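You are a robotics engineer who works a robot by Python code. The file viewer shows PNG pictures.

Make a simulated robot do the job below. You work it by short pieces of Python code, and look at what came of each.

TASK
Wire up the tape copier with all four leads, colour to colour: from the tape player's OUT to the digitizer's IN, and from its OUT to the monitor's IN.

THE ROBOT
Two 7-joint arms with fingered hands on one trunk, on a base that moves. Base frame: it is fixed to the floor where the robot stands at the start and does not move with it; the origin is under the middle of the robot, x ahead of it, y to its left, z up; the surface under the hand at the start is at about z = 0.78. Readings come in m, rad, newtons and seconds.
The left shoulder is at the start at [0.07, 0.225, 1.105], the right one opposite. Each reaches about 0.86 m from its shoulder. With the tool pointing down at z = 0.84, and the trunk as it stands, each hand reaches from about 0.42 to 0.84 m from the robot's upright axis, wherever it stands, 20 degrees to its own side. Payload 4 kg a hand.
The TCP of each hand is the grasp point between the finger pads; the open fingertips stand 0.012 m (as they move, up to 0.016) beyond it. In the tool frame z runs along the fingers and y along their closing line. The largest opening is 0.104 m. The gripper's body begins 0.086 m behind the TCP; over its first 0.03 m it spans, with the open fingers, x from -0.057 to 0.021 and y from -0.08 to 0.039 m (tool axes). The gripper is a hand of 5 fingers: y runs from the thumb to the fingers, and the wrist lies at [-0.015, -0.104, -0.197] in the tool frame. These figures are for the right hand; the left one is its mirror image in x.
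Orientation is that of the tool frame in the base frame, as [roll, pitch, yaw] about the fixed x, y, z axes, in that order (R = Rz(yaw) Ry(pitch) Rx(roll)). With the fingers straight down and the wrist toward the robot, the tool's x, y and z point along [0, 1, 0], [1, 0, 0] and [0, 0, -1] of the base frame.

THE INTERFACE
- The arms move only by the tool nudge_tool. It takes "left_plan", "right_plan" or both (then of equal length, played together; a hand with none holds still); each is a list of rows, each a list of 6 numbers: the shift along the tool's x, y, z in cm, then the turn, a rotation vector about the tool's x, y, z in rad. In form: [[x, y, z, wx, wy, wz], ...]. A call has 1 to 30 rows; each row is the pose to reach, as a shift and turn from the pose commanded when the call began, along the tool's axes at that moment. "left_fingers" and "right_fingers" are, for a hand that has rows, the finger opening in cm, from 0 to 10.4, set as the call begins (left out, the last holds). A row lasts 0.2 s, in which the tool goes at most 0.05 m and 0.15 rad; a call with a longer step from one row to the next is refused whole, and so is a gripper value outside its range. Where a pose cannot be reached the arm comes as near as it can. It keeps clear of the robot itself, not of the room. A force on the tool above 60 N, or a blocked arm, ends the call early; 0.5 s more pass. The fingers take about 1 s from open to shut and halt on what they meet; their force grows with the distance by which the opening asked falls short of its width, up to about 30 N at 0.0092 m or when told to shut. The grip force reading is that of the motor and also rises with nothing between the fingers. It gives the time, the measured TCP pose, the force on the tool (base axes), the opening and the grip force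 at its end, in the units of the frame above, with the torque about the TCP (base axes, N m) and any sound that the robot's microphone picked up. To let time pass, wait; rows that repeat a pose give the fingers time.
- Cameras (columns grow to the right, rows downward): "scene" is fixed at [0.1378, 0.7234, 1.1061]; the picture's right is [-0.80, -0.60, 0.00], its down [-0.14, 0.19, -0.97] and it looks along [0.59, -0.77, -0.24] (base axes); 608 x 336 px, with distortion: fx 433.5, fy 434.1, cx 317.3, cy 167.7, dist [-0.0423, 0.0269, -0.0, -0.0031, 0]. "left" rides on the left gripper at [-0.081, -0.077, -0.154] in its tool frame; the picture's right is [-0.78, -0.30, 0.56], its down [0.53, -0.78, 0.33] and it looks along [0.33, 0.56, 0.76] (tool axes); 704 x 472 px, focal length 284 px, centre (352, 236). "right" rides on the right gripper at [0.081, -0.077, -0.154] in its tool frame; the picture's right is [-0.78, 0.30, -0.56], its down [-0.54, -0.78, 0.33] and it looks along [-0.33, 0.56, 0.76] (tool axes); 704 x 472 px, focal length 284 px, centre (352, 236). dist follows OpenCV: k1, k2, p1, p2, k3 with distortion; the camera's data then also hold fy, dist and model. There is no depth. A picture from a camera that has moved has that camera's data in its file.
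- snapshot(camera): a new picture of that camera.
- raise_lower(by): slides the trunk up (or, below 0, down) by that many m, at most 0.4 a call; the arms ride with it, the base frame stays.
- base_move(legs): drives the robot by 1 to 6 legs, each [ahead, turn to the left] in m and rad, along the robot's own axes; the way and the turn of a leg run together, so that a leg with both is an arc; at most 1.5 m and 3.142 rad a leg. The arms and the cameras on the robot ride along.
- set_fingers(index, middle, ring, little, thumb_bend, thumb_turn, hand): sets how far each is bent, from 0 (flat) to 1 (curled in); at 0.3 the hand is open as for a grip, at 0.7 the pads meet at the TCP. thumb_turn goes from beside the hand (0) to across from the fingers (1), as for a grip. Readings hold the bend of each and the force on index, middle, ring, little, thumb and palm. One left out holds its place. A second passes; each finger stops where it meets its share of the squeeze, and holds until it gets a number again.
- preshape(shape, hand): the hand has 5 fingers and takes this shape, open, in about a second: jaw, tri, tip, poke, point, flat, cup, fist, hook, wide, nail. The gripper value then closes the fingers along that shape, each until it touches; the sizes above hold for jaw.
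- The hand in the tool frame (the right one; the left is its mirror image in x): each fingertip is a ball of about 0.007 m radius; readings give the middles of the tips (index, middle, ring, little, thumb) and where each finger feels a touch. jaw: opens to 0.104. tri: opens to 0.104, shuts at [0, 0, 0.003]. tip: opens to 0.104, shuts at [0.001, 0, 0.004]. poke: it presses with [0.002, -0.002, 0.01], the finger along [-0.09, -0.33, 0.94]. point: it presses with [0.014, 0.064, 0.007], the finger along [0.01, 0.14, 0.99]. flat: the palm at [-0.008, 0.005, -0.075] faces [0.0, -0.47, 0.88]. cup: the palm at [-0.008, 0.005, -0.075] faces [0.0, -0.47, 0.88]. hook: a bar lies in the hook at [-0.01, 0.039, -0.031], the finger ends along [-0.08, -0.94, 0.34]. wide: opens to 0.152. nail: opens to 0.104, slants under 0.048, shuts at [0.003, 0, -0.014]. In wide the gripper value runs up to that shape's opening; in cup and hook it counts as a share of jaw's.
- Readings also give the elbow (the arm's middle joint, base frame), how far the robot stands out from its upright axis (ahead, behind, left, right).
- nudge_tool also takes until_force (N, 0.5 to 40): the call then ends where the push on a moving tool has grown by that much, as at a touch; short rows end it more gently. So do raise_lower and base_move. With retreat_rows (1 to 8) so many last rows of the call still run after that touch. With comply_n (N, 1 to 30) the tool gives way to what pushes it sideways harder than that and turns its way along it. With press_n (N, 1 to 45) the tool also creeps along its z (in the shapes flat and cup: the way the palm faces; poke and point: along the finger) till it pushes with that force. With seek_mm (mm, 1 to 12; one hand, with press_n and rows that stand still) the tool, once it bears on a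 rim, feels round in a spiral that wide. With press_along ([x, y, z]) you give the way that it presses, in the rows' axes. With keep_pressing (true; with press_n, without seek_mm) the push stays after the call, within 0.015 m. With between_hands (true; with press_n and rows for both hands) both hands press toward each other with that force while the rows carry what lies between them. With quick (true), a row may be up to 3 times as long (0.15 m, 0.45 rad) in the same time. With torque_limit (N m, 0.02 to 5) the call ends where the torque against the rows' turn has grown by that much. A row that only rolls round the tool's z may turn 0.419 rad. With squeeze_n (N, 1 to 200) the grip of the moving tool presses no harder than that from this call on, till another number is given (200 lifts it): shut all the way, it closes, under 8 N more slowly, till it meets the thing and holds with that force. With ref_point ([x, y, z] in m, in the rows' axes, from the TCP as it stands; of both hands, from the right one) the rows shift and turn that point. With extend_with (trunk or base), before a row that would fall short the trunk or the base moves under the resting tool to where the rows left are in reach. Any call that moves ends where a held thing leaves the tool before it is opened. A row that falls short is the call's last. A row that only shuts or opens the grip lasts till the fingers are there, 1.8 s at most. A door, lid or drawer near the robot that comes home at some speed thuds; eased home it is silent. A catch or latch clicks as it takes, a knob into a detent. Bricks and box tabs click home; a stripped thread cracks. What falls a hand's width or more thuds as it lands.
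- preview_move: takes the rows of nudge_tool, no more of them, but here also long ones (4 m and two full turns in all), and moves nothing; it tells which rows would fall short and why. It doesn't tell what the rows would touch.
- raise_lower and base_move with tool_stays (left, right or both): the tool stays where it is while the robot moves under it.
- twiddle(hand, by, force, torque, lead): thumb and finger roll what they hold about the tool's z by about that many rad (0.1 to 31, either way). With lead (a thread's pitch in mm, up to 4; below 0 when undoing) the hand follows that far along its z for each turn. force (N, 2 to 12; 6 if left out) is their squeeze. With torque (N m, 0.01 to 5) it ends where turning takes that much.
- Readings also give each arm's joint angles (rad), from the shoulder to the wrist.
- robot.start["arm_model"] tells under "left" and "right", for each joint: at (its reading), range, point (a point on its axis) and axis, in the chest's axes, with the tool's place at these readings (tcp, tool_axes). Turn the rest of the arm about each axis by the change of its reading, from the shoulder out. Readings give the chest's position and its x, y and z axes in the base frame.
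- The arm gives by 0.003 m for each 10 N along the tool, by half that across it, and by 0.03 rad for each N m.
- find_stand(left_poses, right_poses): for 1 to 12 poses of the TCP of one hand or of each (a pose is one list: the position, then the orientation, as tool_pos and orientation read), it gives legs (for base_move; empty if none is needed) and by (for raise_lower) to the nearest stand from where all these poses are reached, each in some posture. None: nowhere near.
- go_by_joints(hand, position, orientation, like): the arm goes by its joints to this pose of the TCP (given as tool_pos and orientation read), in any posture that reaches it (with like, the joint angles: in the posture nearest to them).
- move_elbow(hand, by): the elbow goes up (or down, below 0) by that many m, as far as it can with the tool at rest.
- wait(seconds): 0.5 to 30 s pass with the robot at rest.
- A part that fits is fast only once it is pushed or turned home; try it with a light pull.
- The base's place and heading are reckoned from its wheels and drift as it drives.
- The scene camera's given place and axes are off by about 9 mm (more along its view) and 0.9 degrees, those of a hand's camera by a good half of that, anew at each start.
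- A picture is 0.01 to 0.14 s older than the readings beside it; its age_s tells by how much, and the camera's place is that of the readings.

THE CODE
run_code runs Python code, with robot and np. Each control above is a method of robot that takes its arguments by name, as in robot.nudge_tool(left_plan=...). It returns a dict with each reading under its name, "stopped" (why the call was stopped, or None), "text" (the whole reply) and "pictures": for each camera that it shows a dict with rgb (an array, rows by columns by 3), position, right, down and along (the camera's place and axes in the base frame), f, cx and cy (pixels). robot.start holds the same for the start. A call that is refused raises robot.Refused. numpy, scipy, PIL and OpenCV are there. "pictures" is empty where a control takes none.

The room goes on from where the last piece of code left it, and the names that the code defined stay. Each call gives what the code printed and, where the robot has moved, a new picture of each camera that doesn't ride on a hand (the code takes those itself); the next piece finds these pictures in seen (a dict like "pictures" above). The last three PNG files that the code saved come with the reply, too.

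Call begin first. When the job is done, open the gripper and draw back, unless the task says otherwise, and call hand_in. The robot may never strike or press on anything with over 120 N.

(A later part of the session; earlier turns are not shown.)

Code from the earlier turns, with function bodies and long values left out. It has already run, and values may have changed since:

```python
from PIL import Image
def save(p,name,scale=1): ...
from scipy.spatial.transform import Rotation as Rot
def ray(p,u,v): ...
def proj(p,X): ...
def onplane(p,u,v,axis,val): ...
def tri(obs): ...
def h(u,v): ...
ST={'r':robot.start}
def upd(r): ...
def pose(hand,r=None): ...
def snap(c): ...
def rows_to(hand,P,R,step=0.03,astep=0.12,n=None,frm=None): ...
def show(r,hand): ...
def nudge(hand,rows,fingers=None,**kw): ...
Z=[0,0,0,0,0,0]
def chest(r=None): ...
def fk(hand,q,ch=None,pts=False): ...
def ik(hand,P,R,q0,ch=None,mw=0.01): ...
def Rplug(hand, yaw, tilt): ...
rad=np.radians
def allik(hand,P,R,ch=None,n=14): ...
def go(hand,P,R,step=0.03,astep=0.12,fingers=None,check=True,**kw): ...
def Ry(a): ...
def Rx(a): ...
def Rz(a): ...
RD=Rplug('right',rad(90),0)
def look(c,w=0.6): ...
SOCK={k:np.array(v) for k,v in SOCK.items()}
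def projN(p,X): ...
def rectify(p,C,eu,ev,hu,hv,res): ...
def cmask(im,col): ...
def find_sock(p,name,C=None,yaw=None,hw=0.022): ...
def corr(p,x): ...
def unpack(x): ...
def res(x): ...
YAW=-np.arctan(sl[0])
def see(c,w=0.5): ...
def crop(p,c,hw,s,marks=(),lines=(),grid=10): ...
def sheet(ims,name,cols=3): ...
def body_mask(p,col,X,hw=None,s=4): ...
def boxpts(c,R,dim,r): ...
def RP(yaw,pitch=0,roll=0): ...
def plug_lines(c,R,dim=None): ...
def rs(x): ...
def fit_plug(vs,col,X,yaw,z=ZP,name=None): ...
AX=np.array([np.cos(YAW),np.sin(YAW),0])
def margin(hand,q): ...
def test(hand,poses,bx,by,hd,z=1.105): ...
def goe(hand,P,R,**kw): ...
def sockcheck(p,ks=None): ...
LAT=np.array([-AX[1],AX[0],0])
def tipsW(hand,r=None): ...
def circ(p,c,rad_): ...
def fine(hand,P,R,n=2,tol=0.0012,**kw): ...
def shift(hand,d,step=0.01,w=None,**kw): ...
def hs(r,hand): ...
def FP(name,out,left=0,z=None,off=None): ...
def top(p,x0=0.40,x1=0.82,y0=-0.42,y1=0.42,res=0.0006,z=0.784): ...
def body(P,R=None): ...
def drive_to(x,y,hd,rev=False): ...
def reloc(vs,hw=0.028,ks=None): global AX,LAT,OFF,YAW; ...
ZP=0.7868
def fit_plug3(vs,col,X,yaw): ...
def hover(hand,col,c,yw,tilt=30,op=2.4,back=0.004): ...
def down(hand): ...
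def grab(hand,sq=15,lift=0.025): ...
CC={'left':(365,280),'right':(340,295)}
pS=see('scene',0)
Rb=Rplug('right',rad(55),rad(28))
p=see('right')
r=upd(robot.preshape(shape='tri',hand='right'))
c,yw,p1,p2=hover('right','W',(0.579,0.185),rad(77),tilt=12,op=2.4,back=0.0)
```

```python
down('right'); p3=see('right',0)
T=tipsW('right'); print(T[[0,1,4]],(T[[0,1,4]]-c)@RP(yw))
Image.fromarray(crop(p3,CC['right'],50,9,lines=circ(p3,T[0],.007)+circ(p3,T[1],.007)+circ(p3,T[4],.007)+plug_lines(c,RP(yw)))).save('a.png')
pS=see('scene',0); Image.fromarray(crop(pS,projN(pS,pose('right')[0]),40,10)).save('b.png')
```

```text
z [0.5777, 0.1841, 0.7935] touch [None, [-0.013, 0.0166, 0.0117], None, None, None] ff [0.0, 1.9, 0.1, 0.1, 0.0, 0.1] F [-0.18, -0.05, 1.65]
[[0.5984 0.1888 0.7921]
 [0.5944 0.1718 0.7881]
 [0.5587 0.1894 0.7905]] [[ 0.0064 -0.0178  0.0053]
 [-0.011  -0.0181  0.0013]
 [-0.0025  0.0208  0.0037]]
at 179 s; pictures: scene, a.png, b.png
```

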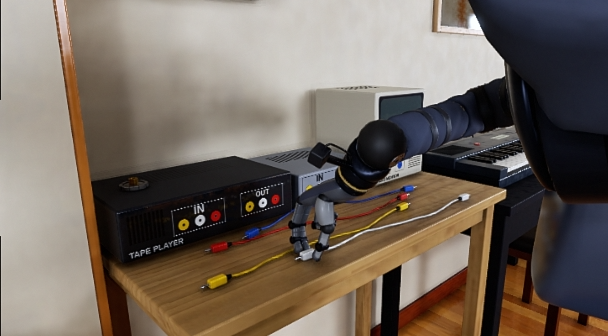

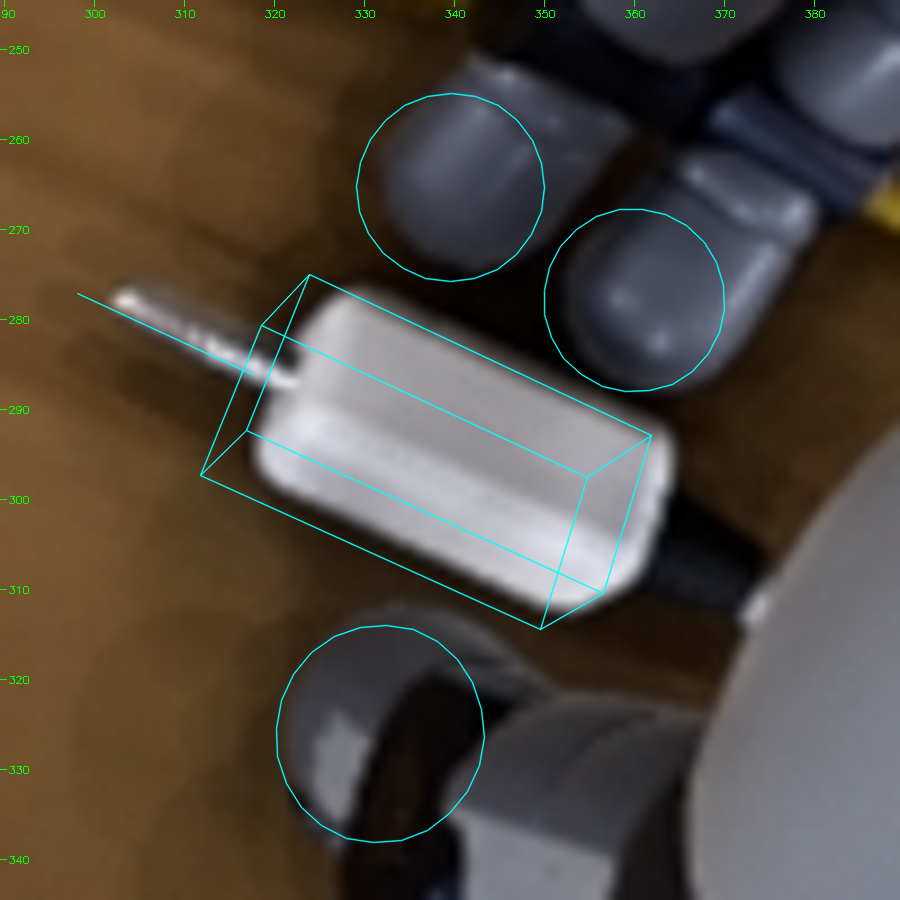

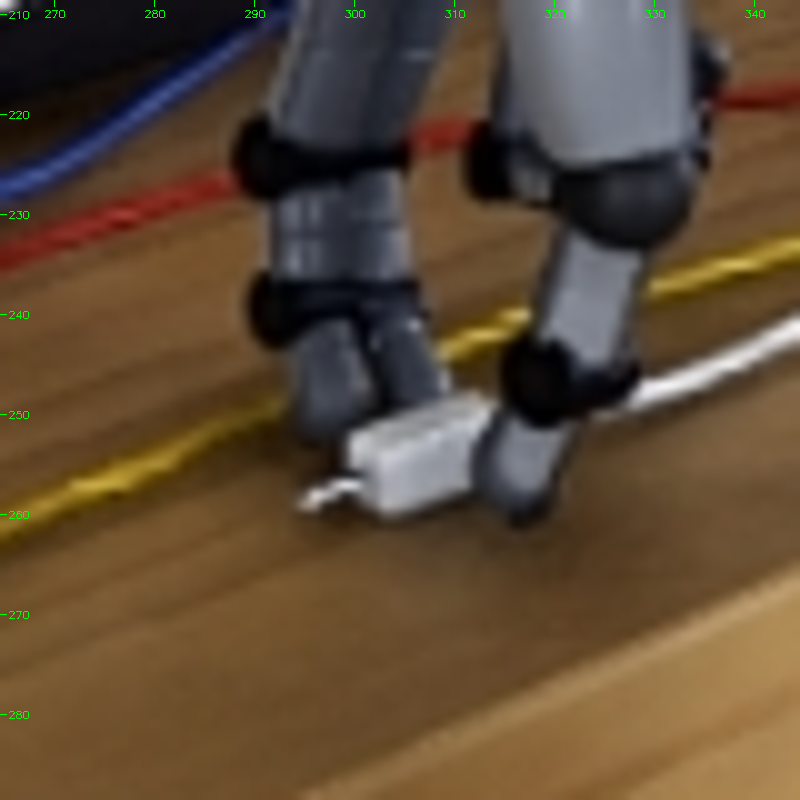

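```python
a=RP(yw)[:,0]
R=Rplug('right',yw,rad(2)); G=c-a*0.0025
print(fine('right',np.r_[G[:2],0.799],R))
r=shift('right',[0,0,-0.009],step=0.001,until_force=2.5); upd(robot.wait(seconds=.5)); hs(ST['r'],'right')
T=tipsW('right'); print(T[[0,1,4]],(T[[0,1,4]]-c)@RP(yw))
p3=see('right',0)
def hs(r,hand): print('F',r.get(hand+'_mean force',r[hand+'_contact_force']),'open',r[hand+'_opening'],'grip',r[hand+'_finger_force'],'ff',r[hand+'_finger forces'],'tips',[r[hand+'_fingertips'][i] for i in(0,1,4)],'touch',[t for t in (r.get(hand+'_touch') or []) if t],'stop',(r['stopped'] or '')[:60], [l for l in r['text'].split('\n') if 'sound' in l or 'hear' in l or 'click' in l])
r=nudge('right',[Z]*5,fingers=0,squeeze_n=6); hs(r,'right')
pa=see('right')
r=nudge('right',[Z]*5,squeeze_n=14); hs(r,'right')
pb=see('right')
sheet([crop(p,CC['right'],45,5) for p in (p3,pa,pb)],'a.png',3)
```

```text
[ 0.0006 -0.0003  0.0006]
F [-0.04, 0.04, 1.8] open 0.0229 grip 0.0 ff [0.0, 0.0, 0.0, 0.0, 1.9, 0.0] tips [[0.0091, 0.0189, 0.0034], [0.0005, -0.0204, 0.0037]] touch [None, None, None, None, [0.0042, -0.0226, 0.013]] stop None []
[[0.5998 0.189  0.7897]
 [0.5957 0.1712 0.7893]
 [0.5595 0.1901 0.789 ]] [[ 0.007  -0.0191  0.0029]
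 [-0.0113 -0.0194  0.0025]
 [-0.0016  0.0202  0.0022]]
F [0.11, -0.15, 1.24] open 0.0115 grip 5.2 ff [2.5, 3.4, 0.0, 0.1, 5.0, 0.0] tips [[0.0091, 0.0135, 0.0043], [-0.0079, 0.0126, 0.0039], [-0.0005, -0.0117, 0.003]] touch [[0.0093, 0.0069, 0.0041], [-0.0095, 0.008, 0.0059], [-0.0007, -0.0061, 0.0036]] stop  []
F [-0.15, -0.41, 0.27] open 0.0102 grip 13.7 ff [6.1, 5.8, 0.0, 0.0, 12.0, 0.0] tips [[0.0081, 0.0121, 0.0038], [-0.0089, 0.0115, 0.0029], [-0.0005, -0.0117, 0.003]] touch [[0.0075, 0.0077, 0.0036], [-0.0092, 0.007, 0.0025], [-0.0005, -0.0058, 0.0022]] stop  []
at 188 s; pictures: scene, a.png
```

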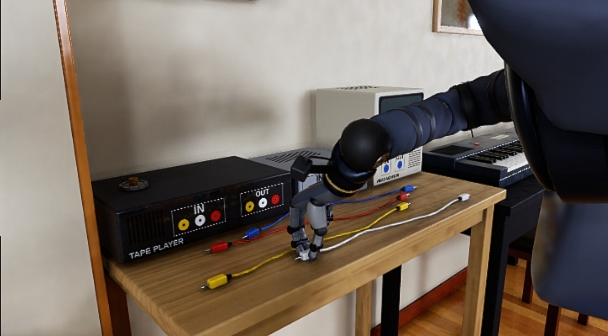

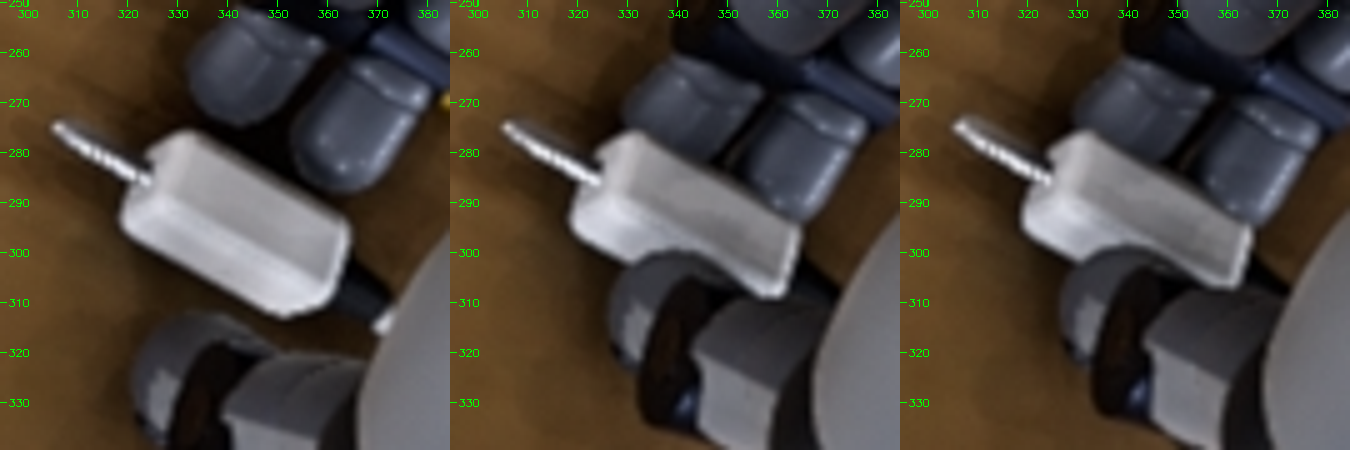

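```python
GRP=pose('right')
cg,ywg,e=fit_plug([p3],'W',c,yw,z=ZP); print(cg,np.degrees(ywg),e)
P3,R3=p3['rightp']
tipT=R3.T@(cg+RP(ywg)[:,0]*0.028-P3); axT=R3.T@RP(ywg)[:,0]; print('tip in tool',tipT,axT)
r=shift('right',[0,0,0.05],step=0.006); hs(r,'right')
def Rins(hand,axT,roll=0,tilt=2):
    R0=Rplug(hand,YAW,rad(tilt)); a=R0@axT
    w=np.cross(a,AX); R=Rot.from_rotvec(w/max(1e-9,np.linalg.norm(w))*np.arccos(np.clip(a@AX,-1,1))).as_matrix()@R0
    return Rot.from_rotvec(AX*rad(roll)).as_matrix()@R
def TCPfor(name,out,R,left=0,up=0): return SOCK[name]-AX*out+LAT*left+[0,0,up]-R@tipT
r=go('right',FP('tpW',0.14,0.01,0.84),Rplug('right',rad(35),rad(2)),step=0.008,astep=0.06); hs(r,'right'); show(r,'right')
pm=see('right')
Ri=Rins('right',axT)
print(robot.preview_move(right_plan=rows_to('right',TCPfor('tpW',0.10,Ri),Ri))['text'])
save(pm,'a.png',1.5); sockcheck(pm)
```

```text
[0.5785 0.1844 0.7868] 76.36776019123607 0.24789669247903587
tip in tool [ 0.0274 -0.0007  0.0069] [ 0.9993 -0.0039  0.037 ]
F [0.9, 0.6, 0.4] open 0.0101 grip 14.1 ff [6.1, 5.7, 0.0, 0.0, 11.8, 0.0] tips [[0.0081, 0.0121, 0.0038], [-0.0089, 0.0115, 0.0029], [-0.0005, -0.0117, 0.003]] touch [[0.008, 0.0079, 0.0047], [-0.0099, 0.0071, 0.0024], [0.0004, -0.0052, 0.0029]] stop  []
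F [0.1, 0.3, -1.3] open 0.0105 grip 14.7 ff [6.0, 6.0, 0.0, 0.1, 11.9, 0.0] tips [[0.0081, 0.0121, 0.0038], [-0.0089, 0.0115, 0.0029], [-0.0005, -0.0117, 0.003]] touch [[0.0087, 0.0064, 0.004], [-0.0085, 0.0076, 0.0027], [0.0002, -0.0062, 0.0032]] stop  []
right pos [0.615  0.1484 0.8402] ori [-3.136 -0.03   0.613] F [0.1, 0.3, -1.3] open 0.0105 grip 14.7 q [1.555, 0.469, -1.772, 1.841, -2.115, 1.81, -0.794] stopped None
every row is in reach
right fingertips at the last pose, as now bent (base frame): [[0.63, 0.123, 0.826], [0.613, 0.126, 0.826], [0.598, 0.145, 0.895], [0.587, 0.149, 0.898], [0.627, 0.147, 0.828]]
tpY D 20.6 offset mm (left,up) -1.0 -1.7
tpW D 19.4 offset mm (left,up) -1.3 -1.8
tpR D 22.7 offset mm (left,up) -1.3 -1.8
dgY D 18.3 offset mm (left,up) -1.2 -1.3
dgW D 19.5 offset mm (left,up) -1.2 -1.5
dgR D 18.1 offset mm (left,up) -1.4 -1.4
at 194 s; pictures: scene, a.png
```

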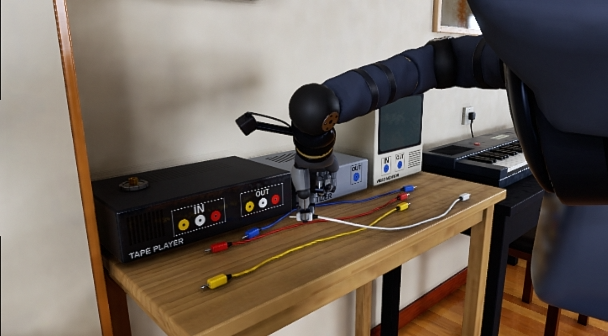

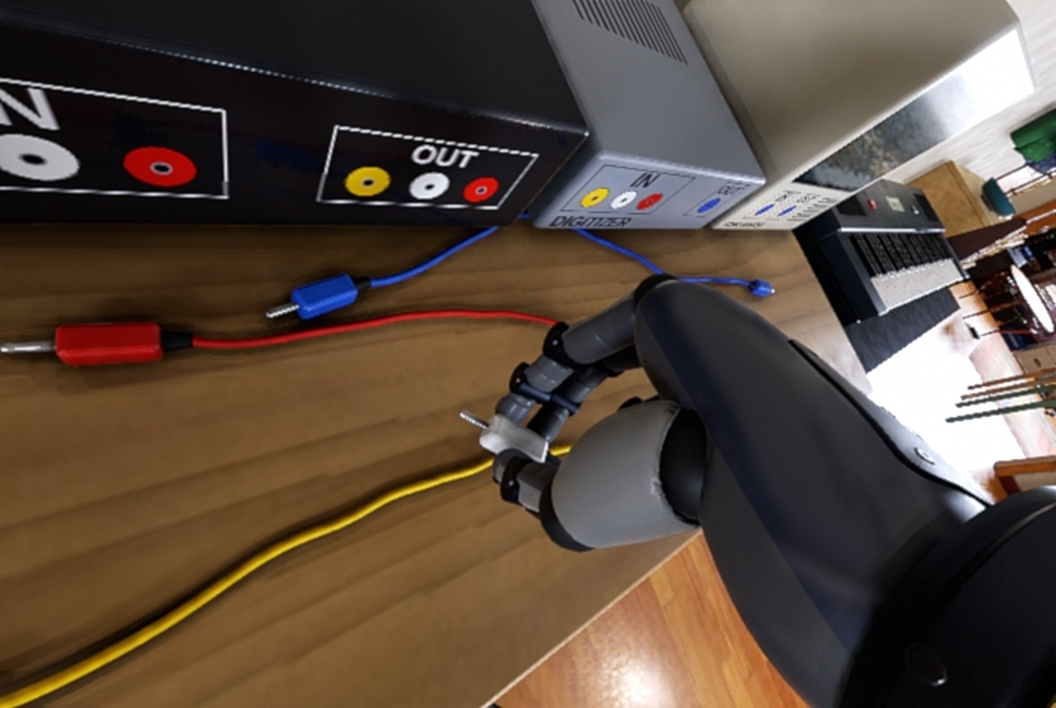

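```python
r=go('right',TCPfor('tpW',0.10,Ri),Ri,step=0.008,astep=0.06); hs(r,'right'); show(r,'right')
pm2=see('right'); sockcheck(pm2)
Ro=Rplug('left',rad(-90),rad(65)); Po=FP('tpW',0.06,0.24,0.87)
cam=Po+Ro@np.array([-0.081,-0.077,-0.154]); print('cam',cam,'wrist',Po+Ro@np.array([0.015,-0.104,-0.197]))
for q in allik('left',Po,Ro,n=10): print(q.round(2),fk('left',q,pts=True)[2][3].round(2))
print(robot.preview_move(left_plan=rows_to('left',Po+[0,0.03,0.1],Ro))['text'])
save(pm2,'a.png',1.5)
```

```text
F [0.2, -0.1, -0.7] open 0.0111 grip 13.8 ff [6.8, 5.4, 0.0, 0.0, 12.3, 0.0] tips [[0.0086, 0.0116, 0.003], [-0.0089, 0.0115, 0.0029], [-0.0005, -0.0117, 0.003]] touch [[0.0085, 0.0065, 0.0031], [-0.0085, 0.0066, 0.0032], [0.0009, -0.0049, 0.0025]] stop  []
right pos [0.6251 0.1352 0.8286] ori [ 3.137 -0.038 -0.186] F [0.2, -0.1, -0.7] open 0.0111 grip 13.8 q [1.686, 0.26, -2.004, 1.445, -1.581, 1.813, -0.22] stopped None
tpY D 21.1 offset mm (left,up) -0.2 -1.8
tpW D 19.6 offset mm (left,up) -0.4 -1.4
tpR D 23.4 offset mm (left,up) -1.4 -1.7
dgW D 19.6 offset mm (left,up) -2.0 -0.8
cam [0.6576 0.4658 1.0085] wrist [0.6306 0.5454 0.9397]
[ 1.5   0.73 -2.    1.45  0.71  0.2   2.1 ] [0.41 0.71 1.08]
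[ 0.64  0.49 -0.53  1.45  1.4  -0.75  0.57] [0.34 0.65 0.88]
[ 0.8   0.66 -0.87  1.45 -1.52  0.53 -2.54] [0.36 0.69 0.93]
[ 1.79 -0.35  2.54  1.45 -0.77 -1.39 -1.09] [0.47 0.4  1.16]
every row is in reach
left fingertips at the last pose, as now bent (base frame): [[0.755, 0.387, 0.967], [0.731, 0.437, 0.981], [0.728, 0.451, 0.969], [0.727, 0.461, 0.962], [0.714, 0.388, 0.968]]
at 197 s; pictures: scene, a.png
```

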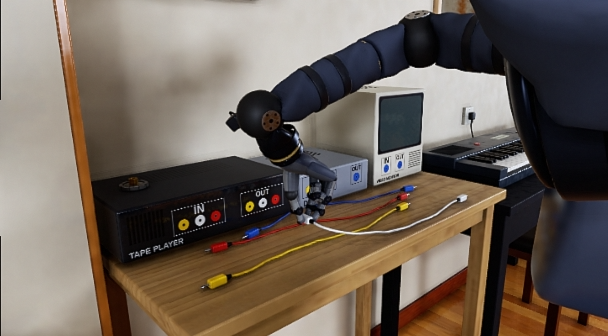

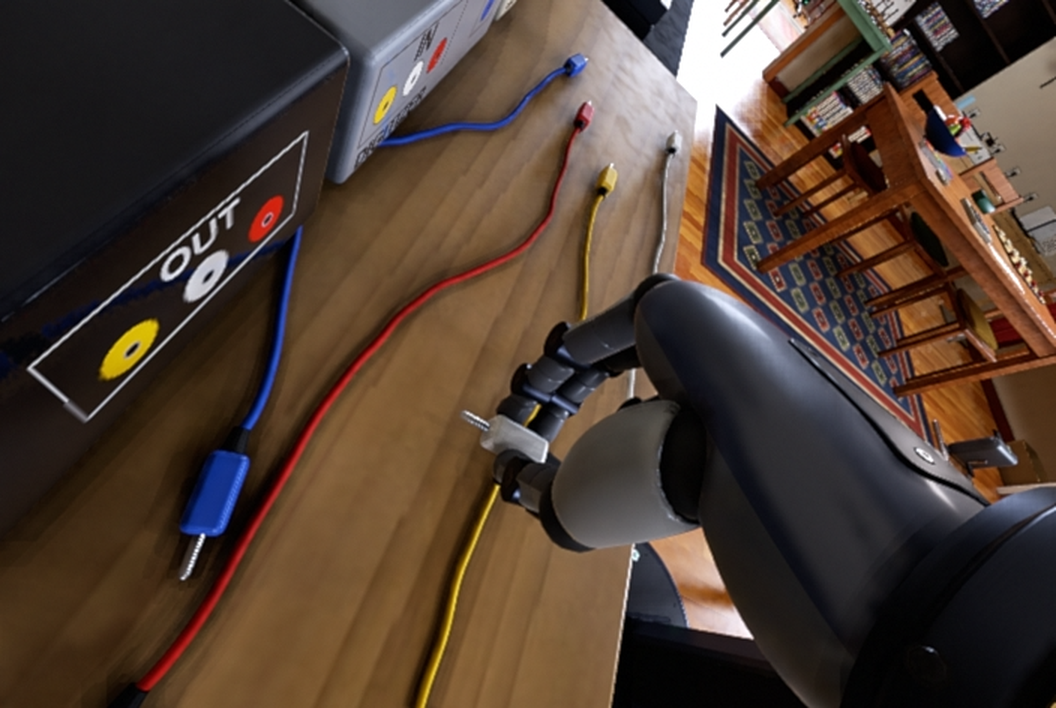

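```python
Ro=Rplug('left',rad(-92),rad(68)); Po=FP('tpW',0.085,0.20,0.865)
r=go('left',Po+[-0.03,0.06,0.12],Ro,fingers=0.5); show(r,'left')
r=go('left',Po,Ro,step=0.015); show(r,'left'); print(r['left_elbow'])
r=go('right',TCPfor('tpW',0.015,Ri,up=-0.001,left=-0.0005),Ri,step=0.006); hs(r,'right'); show(r,'right')
pl=see('left'); save(pl,'a.png',1.5); sockcheck(pl)
P,R=pose('right'); tipW=P+R@tipT
print('tip rel',(tipW-SOCK['tpW'])@np.c_[AX,LAT,[0,0,1]])
pS=see('scene',0); pr=see('right',0)
sheet([crop(p,projN(p,tipW),40,6,marks=[tipW,SOCK['tpW']]) for p in (pl,pS,pr)],'b.png')
```

```text
left pos [0.6732 0.3855 0.9848] ori [-3.134  1.187  1.542] F [-1.0, 0.6, -0.2] open 0.0048 grip 0.1 q [1.489, 1.018, -1.662, 1.785, 2.26, -0.223, 0.534] stopped None
left pos [0.7037 0.3264 0.8631] ori [-3.134  1.187  1.542] F [-0.2, 0.2, 0.1] open 0.0048 grip 0.0 q [1.115, 0.761, -1.473, 1.538, 2.258, -0.155, 0.286] stopped None
[0.3813, 0.7152, 0.9999]
F [-0.2, 0.0, -0.8] open 0.0113 grip 14.0 ff [5.8, 6.5, 0.0, 0.0, 12.3, 0.0] tips [[0.0081, 0.0122, 0.0048], [-0.0078, 0.0113, 0.0034], [-0.0005, -0.0117, 0.003]] touch [[0.0074, 0.0068, 0.0023], [-0.0086, 0.007, 0.0032], [-0.0002, -0.0066, 0.0023]] stop  []
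right pos [0.7083 0.1193 0.8302] ori [-3.136 -0.04  -0.192] F [-0.2, 0.0, -0.8] open 0.0113 grip 14.0 q [1.646, 0.147, -2.039, 1.023, -1.616, 1.763, -0.524] stopped None
tpY D 21.4 offset mm (left,up) 0.7 0.4
tpW D 18.5 offset mm (left,up) 1.4 1.0
tpR D 22.1 offset mm (left,up) 0.4 0.1
tip rel [-0.0151 -0.0017  0.0001]
at 206 s; pictures: scene, a.png, b.png
```

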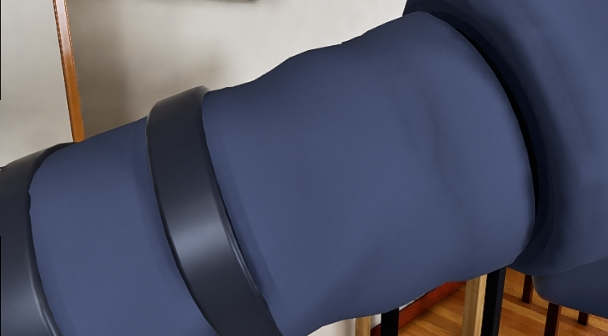

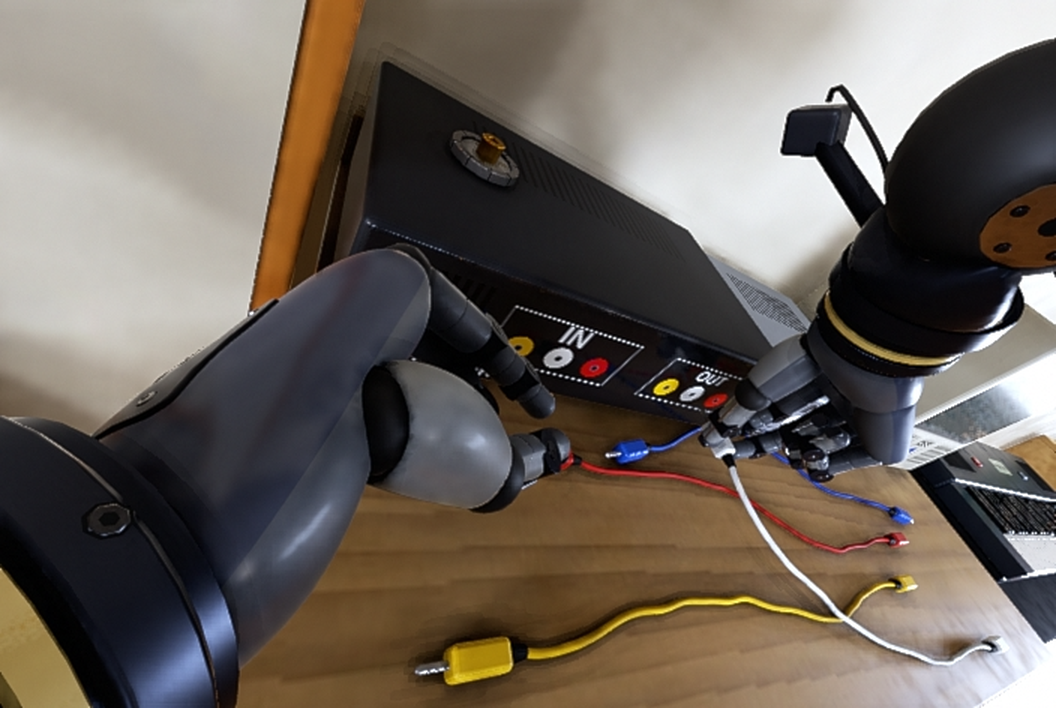

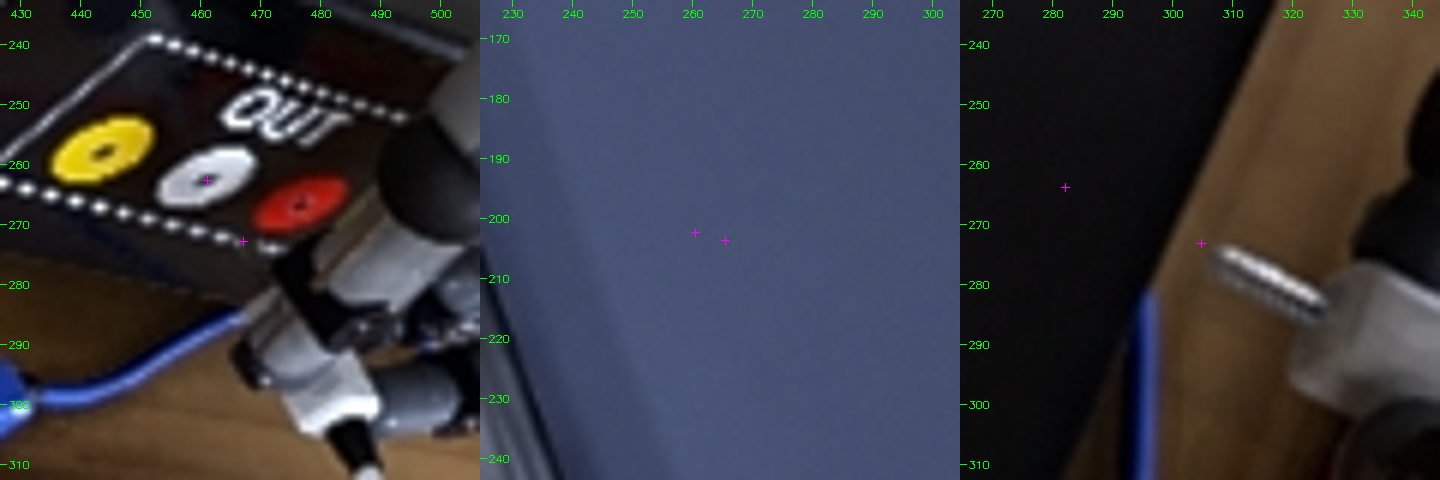

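```python
def held_lines(hand):
    P,R=pose(hand); a=R@axT; t=P+R@tipT; up=np.array([0,0,1.]); l=np.cross(up,a); l/=np.linalg.norm(l)
    return plug_lines(t-a*0.028,np.c_[a,l,np.cross(a,l)])+[(t-a*0.042,t-a*0.056)]
sheet([crop(p,projN(p,tipW-AX*.025),40,8,lines=held_lines('right')) for p in (pl,pr)],'a.png',2)
def rel(hand,name):
    P,R=pose(hand); return ((P+R@tipT-SOCK[name])@np.c_[AX,LAT,[0,0,1]]*1000).round(1)
def FF(hand,r=None):
    r=r or ST['r']; return (np.array(r.get(hand+'_mean force',r[hand+'_contact_force']))@np.c_[AX,LAT,[0,0,1]]).round(1)
r=shift('right',AX*0.009+LAT*0.001+[0,0,-0.001],step=0.003); upd(robot.wait(seconds=.5)); print(rel('right','tpW'))
r=shift('right',AX*0.014,step=0.001,until_force=2.5); print(rel('right','tpW'),FF('right'),r['stopped']); upd(robot.wait(seconds=.5)); hs(ST['r'],'right'); print(rel('right','tpW'),FF('right'))
pl=see('left',0);pr=see('right',0)
sheet([crop(p,projN(p,SOCK['tpW']-AX*.02),40,8,lines=[]) for p in (pl,pr)],'b.png',2)
```

```text
[-4.6 -0.1 -3.9]
[ 3.7  1.5 -0.4] [-1.6 -0.3  0.4] stopped in row 13 (right hand): the force on the tool changed by as much as was asked; the commanded pose now lies on the row's line, as far along as the tool got
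F [-0.72, 0.88, -0.23] open 0.0107 grip 14.1 ff [5.2, 5.7, 0.0, 0.0, 12.1, 0.1] tips [[0.0078, 0.0115, 0.004], [-0.0078, 0.0113, 0.0034], [-0.0005, -0.0117, 0.003]] touch [[0.0088, 0.0065, 0.0032], [-0.0083, 0.0067, 0.003], [0.0, -0.0059, 0.0025]] stop  []
[ 2.8  1.2 -2.5] [-0.9  0.7 -0.2]
at 212 s; pictures: scene, a.png, b.png
```

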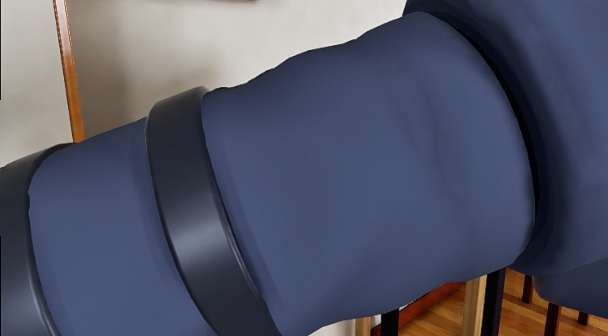

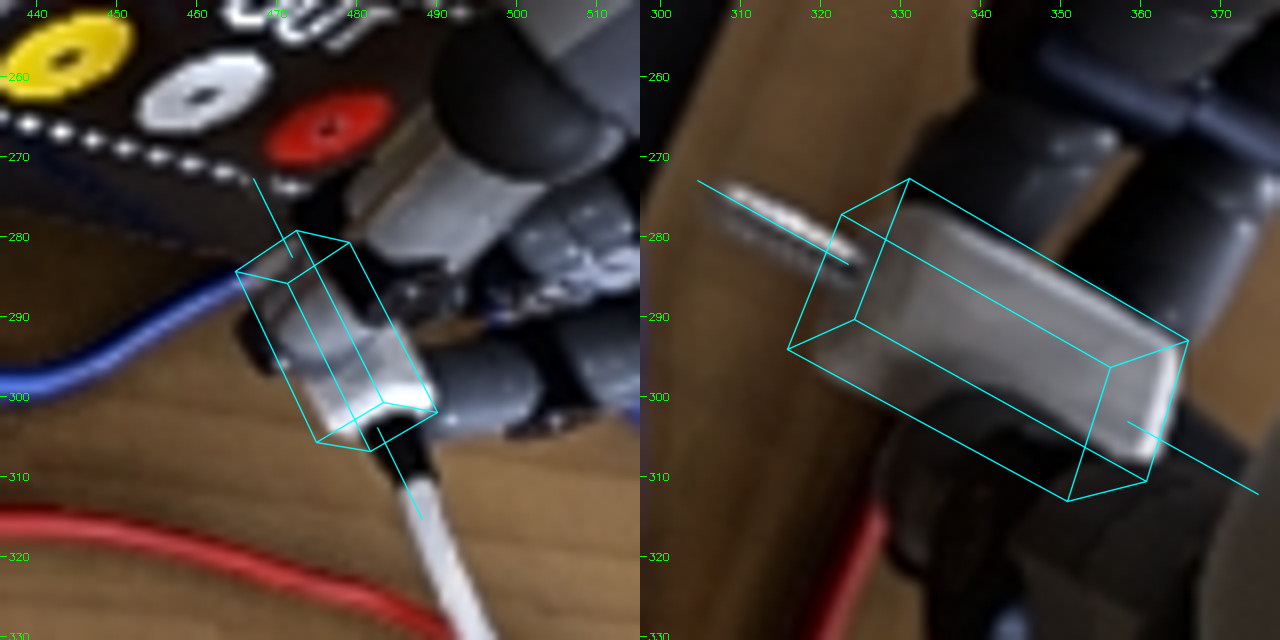

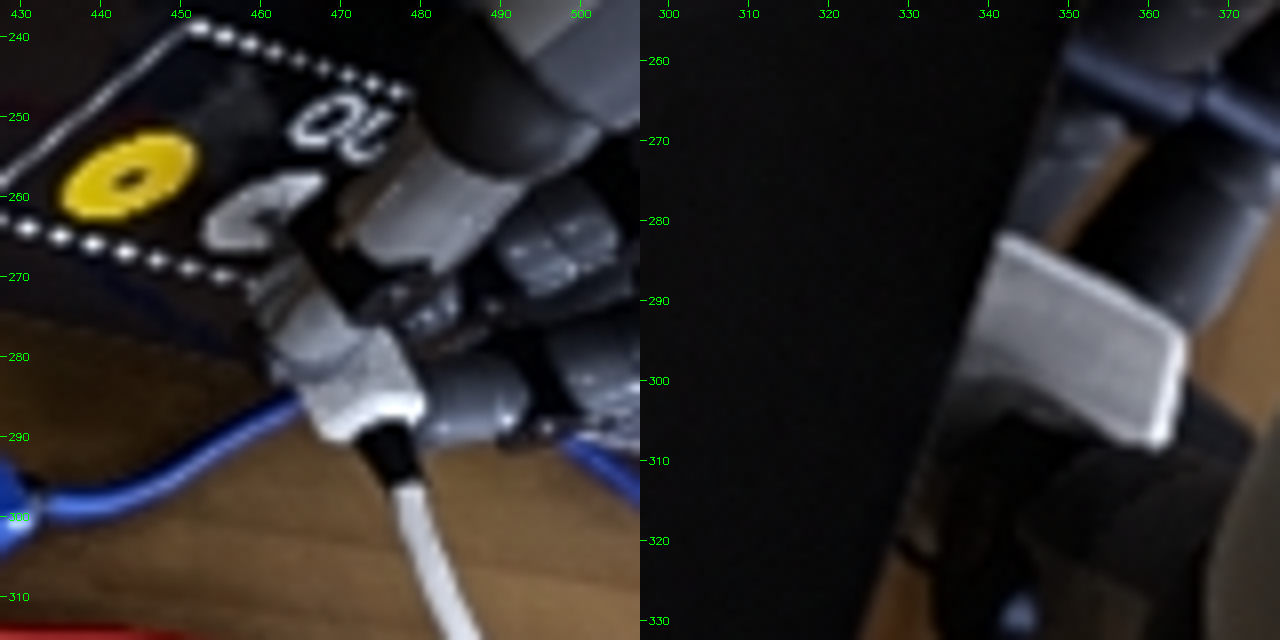

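```python
def seek(hand,name,F=10,mm=4,rows=5):
    P,R=pose(hand); al=[float(x) for x in R.T@AX]
    r=nudge(hand,[Z]*rows,press_n=F,seek_mm=mm,press_along=al)
    t=r['text'].split('\n'); print([l for l in t if not l.startswith(('left','right','trunk','robot','stands','chest','clock'))]); hs(r,hand); print(rel(hand,name),FF(hand),'clock',r['clock'])
    return r
r=nudge('right',[Z]*3,squeeze_n=20); hs(r,'right')
r=seek('right','tpW',F=8,mm=4)
pl=see('left');pr=see('right',0); print(rel('right','tpW'),FF('right'))
sheet([crop(p,projN(p,SOCK['tpW']-AX*.02),40,8,lines=[]) for p in (pl,pr)],'b.png',2)
```

```text
F [-0.88, 0.87, 0.07] open 0.0106 grip 19.8 ff [7.9, 9.3, 0.0, 0.0, 18.7, 0.0] tips [[0.0076, 0.0108, 0.0026], [-0.0078, 0.0113, 0.0034], [-0.0005, -0.0117, 0.003]] touch [[0.008, 0.0059, 0.0034], [-0.0094, 0.0071, 0.0028], [0.0002, -0.0056, 0.0024]] stop  []
['the right tool went since the first touch: [0.0033, 0.001, 0.0016]']
F [-4.99, 1.95, -0.68] open 0.0087 grip 20.2 ff [8.8, 9.6, 0.0, 0.0, 18.7, 0.0] tips [[0.0087, 0.011, 0.0044], [-0.0078, 0.0113, 0.0034], [-0.0005, -0.0117, 0.003]] touch [[0.0068, 0.0074, 0.0034], [-0.0083, 0.0069, 0.0026], [0.0, -0.0057, 0.0031]] stop  []
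[10.8  1.1 -0.1] [-5.3  1.  -0.7] clock 230.0
[10.7  1.1 -0.1] [-9.3  0.6 -0.8]
at 230 s; pictures: scene, b.png
```

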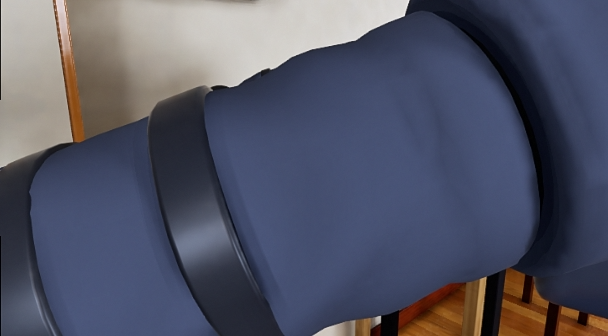

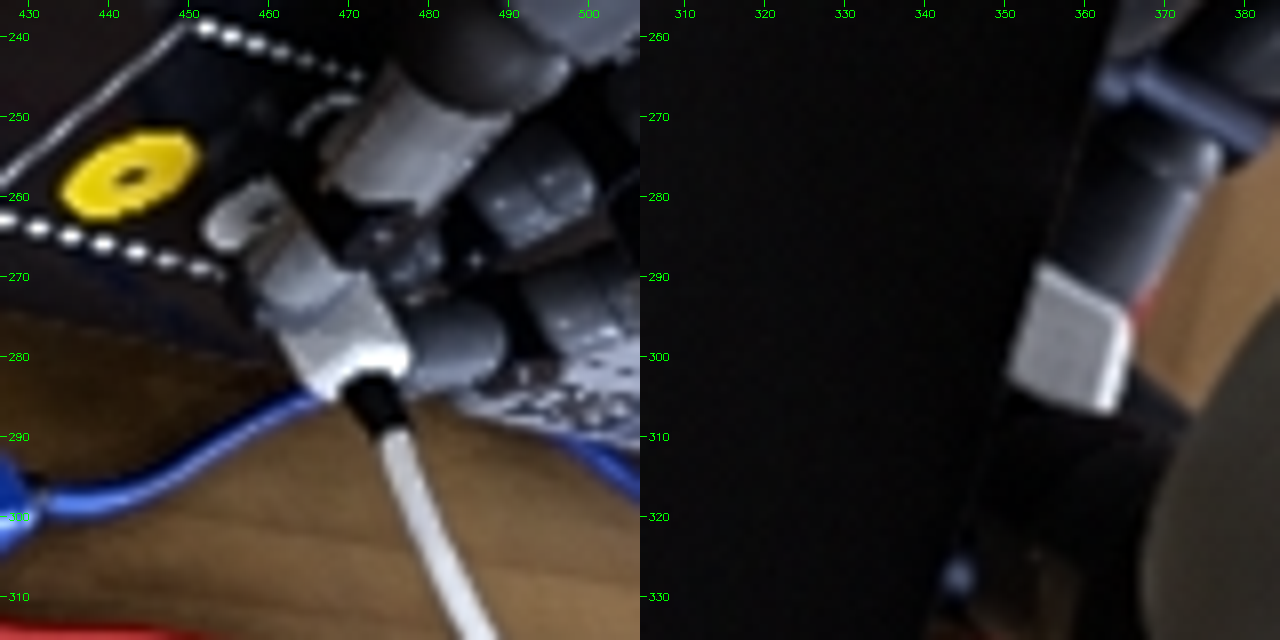

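```python
def extra(r): return [l for l in r['text'].split('\n') if not l.startswith(('left','right','trunk','robot','stands','chest','clock'))]
def press(hand,name,F,rows=8,**kw):
    P,R=pose(hand); al=[float(x) for x in R.T@AX]
    r=nudge(hand,[Z]*rows,press_n=F,press_along=al,**kw)
    print('press',F,rel(hand,name),FF(hand),'T',r[hand+'_torque'],extra(r)); hs(r,hand)
    return r
for F in (12,15):
    r=press('right','tpW',F)
pl=see('left');pr=see('right',0); print(rel('right','tpW'),FF('right'))
sheet([crop(p,projN(p,SOCK['tpW']-AX*.02),40,8,lines=[]) for p in (pl,pr)],'b.png',2)
```

```text
press 12 [12.4  1.6 -1.3] [-10.6   0.4  -0.9] T [-0.02, -0.06, -0.04] []
F [-10.35, 2.31, -0.94] open 0.0088 grip 20.1 ff [10.4, 9.9, 0.1, 0.1, 18.9, 0.0] tips [[0.0087, 0.011, 0.0044], [-0.0078, 0.0113, 0.0034], [-0.0005, -0.0117, 0.003]] touch [[0.0078, 0.0068, 0.0048], [-0.0077, 0.0073, 0.0026], [-0.0002, -0.0064, 0.0031]] stop  []
press 15 [13.6  1.6  0.2] [-13.5   0.1  -0.6] T [-0.03, -0.23, -0.15] ['heard: snap']
F [-13.24, 2.51, -0.56] open 0.0088 grip 20.0 ff [14.9, 9.7, 0.0, 0.0, 18.4, 0.0] tips [[0.0071, 0.0112, 0.0036], [-0.0078, 0.0113, 0.0034], [-0.0005, -0.0117, 0.003]] touch [[0.0069, 0.007, 0.0038], [-0.0083, 0.0071, 0.0027], [0.0004, -0.0064, 0.0026]] stop  ['heard: snap']
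[13.8  1.6  0.1] [-14.9  -0.3  -0.2]
at 235 s; pictures: scene, b.png
```

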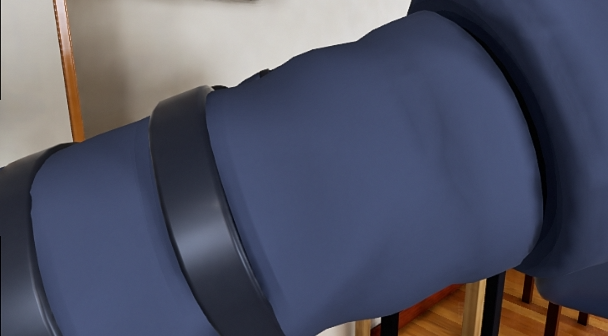

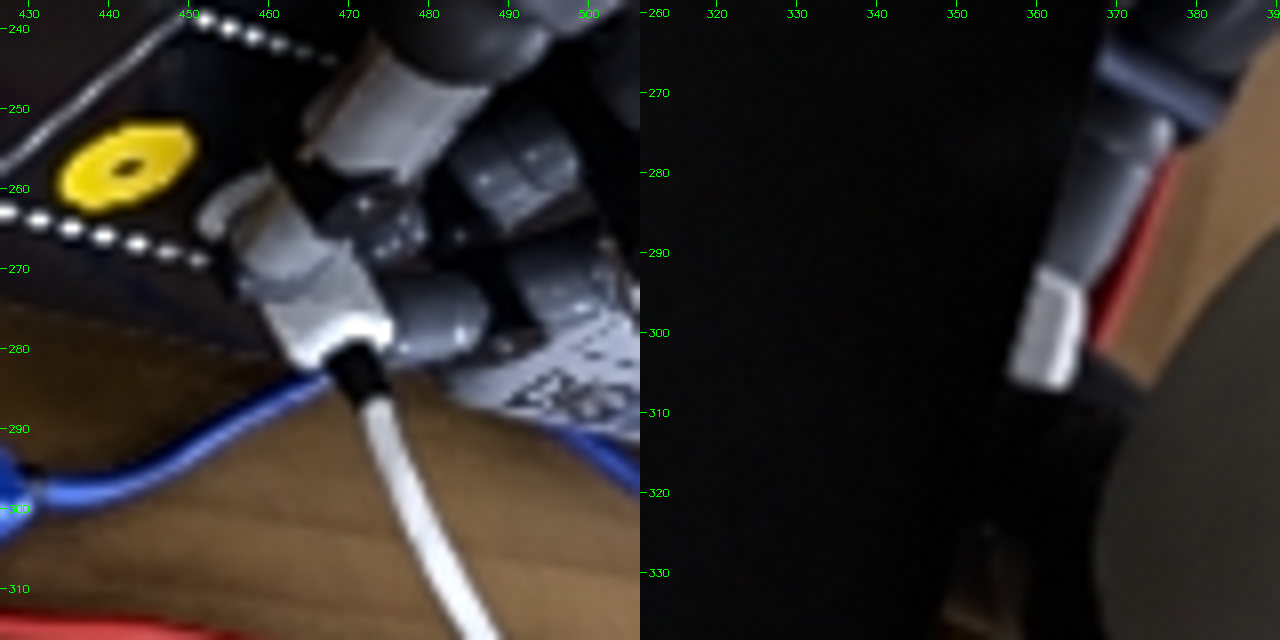

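```python
def relax(hand,name):
    for i in range(4):
        upd(robot.wait(seconds=.5)); f=FF(hand); print('  relax',rel(hand,name),f)
        if np.abs(f).max()<1.5: break
        d=(AX*f[0]+LAT*f[1]+np.array([0,0,f[2]]))*0.0002
        shift(hand,d,step=0.001)
relax('right','tpW')
for i in range(3):
    r=shift('right',-AX*0.0005,step=0.0005); upd(robot.wait(seconds=.5)); f=FF('right'); print('pull',rel('right','tpW'),f,extra(r))
    if f[0]>2: break
```

```text
relax [14.   1.6  0.1] [-14.5  -0.3  -0.3]
  relax [13.3  1.6  0. ] [-8.7  0.  -0.8]
  relax [12.8  1.4 -0.9] [-5.   2.4 -0.9]
  relax [12.7  1.6 -0.9] [-3.9  1.2 -0.8]
pull [12.3  1.6 -1. ] [-0.5  1.8  0. ] []
pull [13.9  0.5 -0.5] [1.1 2.2 0.2] []
pull [13.9  0.5 -0.5] [ 1.4  2.4 -0.1] []
at 241 s; pictures: scene
```

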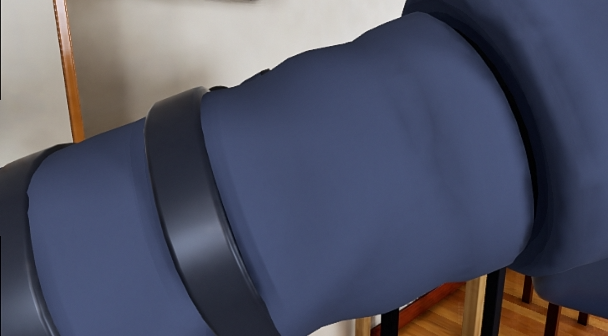

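```python
for i in range(3):
    r=shift('right',-AX*0.0005+LAT*0.0002,step=0.0006); upd(robot.wait(seconds=.5)); f=FF('right'); print('pull',rel('right','tpW'),f,extra(r))
    if f[0]>3: break
r=press('right','tpW',13,rows=8)
relax('right','tpW')
r=nudge('right',[Z]*5,fingers=2.0); hs(r,'right'); print(extra(r))
r=shift('right',-AX*0.003+[0,0,0.02],step=0.003,until_force=4); hs(r,'right')
r=shift('right',-AX*0.05+[0,0,0.04],step=0.01); hs(r,'right')
pl=see('left')
def seat_lines(name): return plug_lines(SOCK[name]-AX*0.014,RP(YAW))
Image.fromarray(np.hstack([crop(pl,projN(pl,SOCK['tpW']-AX*.015),30,10),crop(pl,projN(pl,SOCK['tpW']-AX*.015),30,10,lines=seat_lines('tpW'))])).save('a.png')
```

```text
pull [13.8  0.5 -0.6] [2.9 1.5 0.2] []
pull [13.4  0.6 -0.7] [5.6 1.7 0.2] []
press 13 [13.6  2.4 -1. ] [-10.2  -0.5   0.9] T [-0.02, -0.21, -0.23] []
F [-10.1, 1.34, 0.94] open 0.009 grip 19.7 ff [16.5, 9.9, 0.1, 0.1, 17.5, 0.0] tips [[0.0088, 0.0106, 0.0041], [-0.0075, 0.0115, 0.003], [0.0001, -0.0113, 0.0021]] touch [[0.0089, 0.0071, 0.0031], [-0.008, 0.0071, 0.0035], [0.0006, -0.0059, 0.0032]] stop  []
  relax [13.5  2.4 -1.1] [-12.7  -0.9   0.9]
  relax [13.2  2.3 -1. ] [-9.4  0.3  0.8]
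  relax [13.2  2.5 -0.7] [-4.7  0.1  0.5]
  relax [13.2  2.5 -0.7] [-3.9  0.1  0.9]
F [-2.33, 1.93, -0.53] open 0.019 grip 0.1 ff [4.2, 0.0, 0.0, 0.0, 0.0, 0.0] tips [[0.0099, 0.0166, 0.0033], [-0.0088, 0.0168, 0.0032], [0.0005, -0.016, 0.0031]] touch [[0.0181, 0.0372, -0.0386]] stop  []
[]
F [-1.9, -0.4, 0.0] open 0.0191 grip 0.1 ff [1.5, 0.0, 0.0, 0.0, 0.0, 0.1] tips [[0.0098, 0.0169, 0.0045], [-0.0088, 0.0168, 0.0032], [0.0005, -0.016, 0.0031]] touch [[0.0192, 0.0296, -0.0204]] stop  []
F [0.3, 0.4, 0.0] open 0.0201 grip 0.0 ff [0.1, 0.0, 0.0, 0.0, 0.0, 0.0] tips [[0.0093, 0.0166, 0.0037], [-0.0092, 0.0177, 0.0043], [0.0006, -0.0182, 0.0029]] touch [] stop  []
at 255 s; pictures: scene, a.png
```

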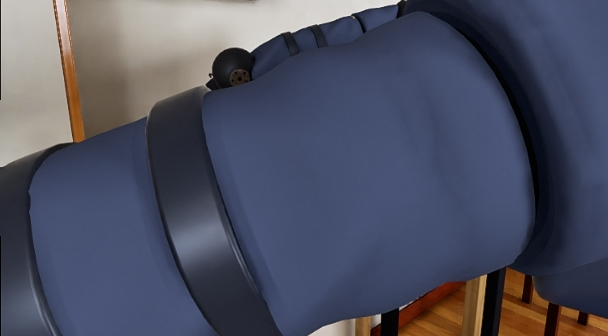

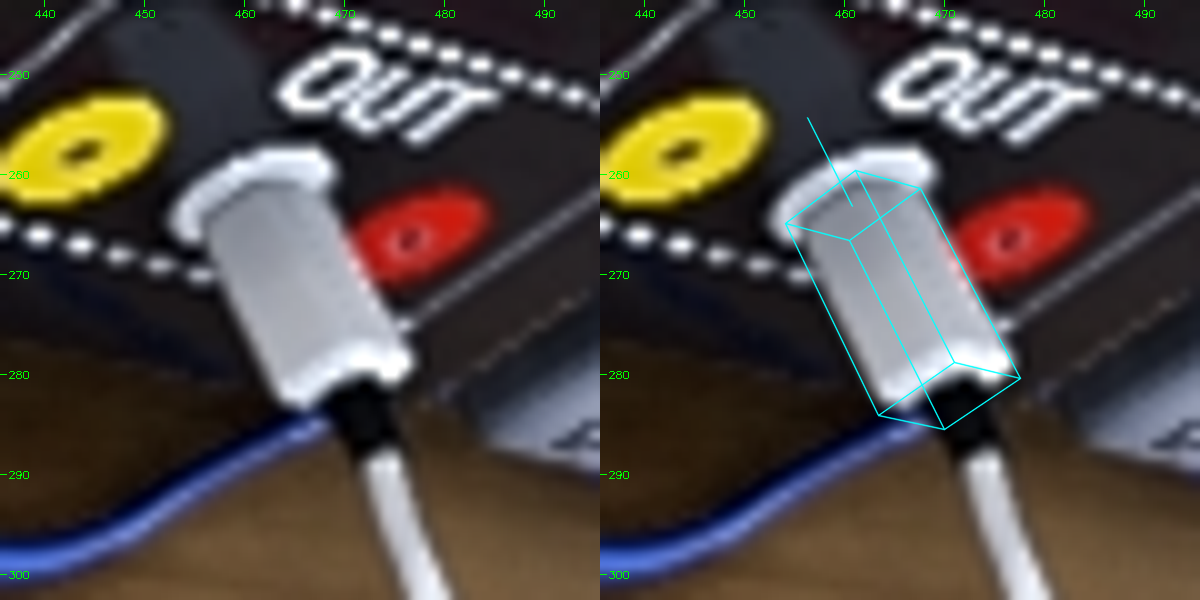

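```python
r=go('left',Po+[-0.05,0.1,0.13],Ro,step=0.02)
r=go('left',(0.52,0.58,1.25),RD,check='warn')
r=upd(robot.move_elbow(hand='left',by=0.2)); print(r['left_elbow'])
r=go('right',(0.62,0.2,0.90),Rplug('right',rad(60),rad(5)),fingers=2.4)
p=see('right'); save(p,'b.png',1.5)
TILT=4.5
c,yw,p1,p2=hover('right','Y',(0.631,0.337),rad(77),tilt=TILT,op=2.4,back=0.003)
```

```text
go: left err [-0.0034  0.001  -0.0003] 0.008 None
[0.2031, 0.7732, 1.2928]
  go: right err [-0.0001  0.0018 -0.0024] 0.007 None
  go: right err [ 0.001  -0.0004  0.0029] 0.004 None
fit [0.6321 0.3372 0.7868] 80.1 0.22
fine [ 0.0014  0.0005 -0.0009]
right pos [0.6326 0.3328 0.8079] ori [ 3.14  -0.079  1.391] F [0.5, -0.8, 0.1] open 0.023 grip 0.1 q [1.696, 0.091, -2.042, 1.651, -2.173, 1.216, -1.129] stopped None
elbow [0.4901, 0.0415, 1.1417]
at 270 s; pictures: scene, b.png, a.png
```

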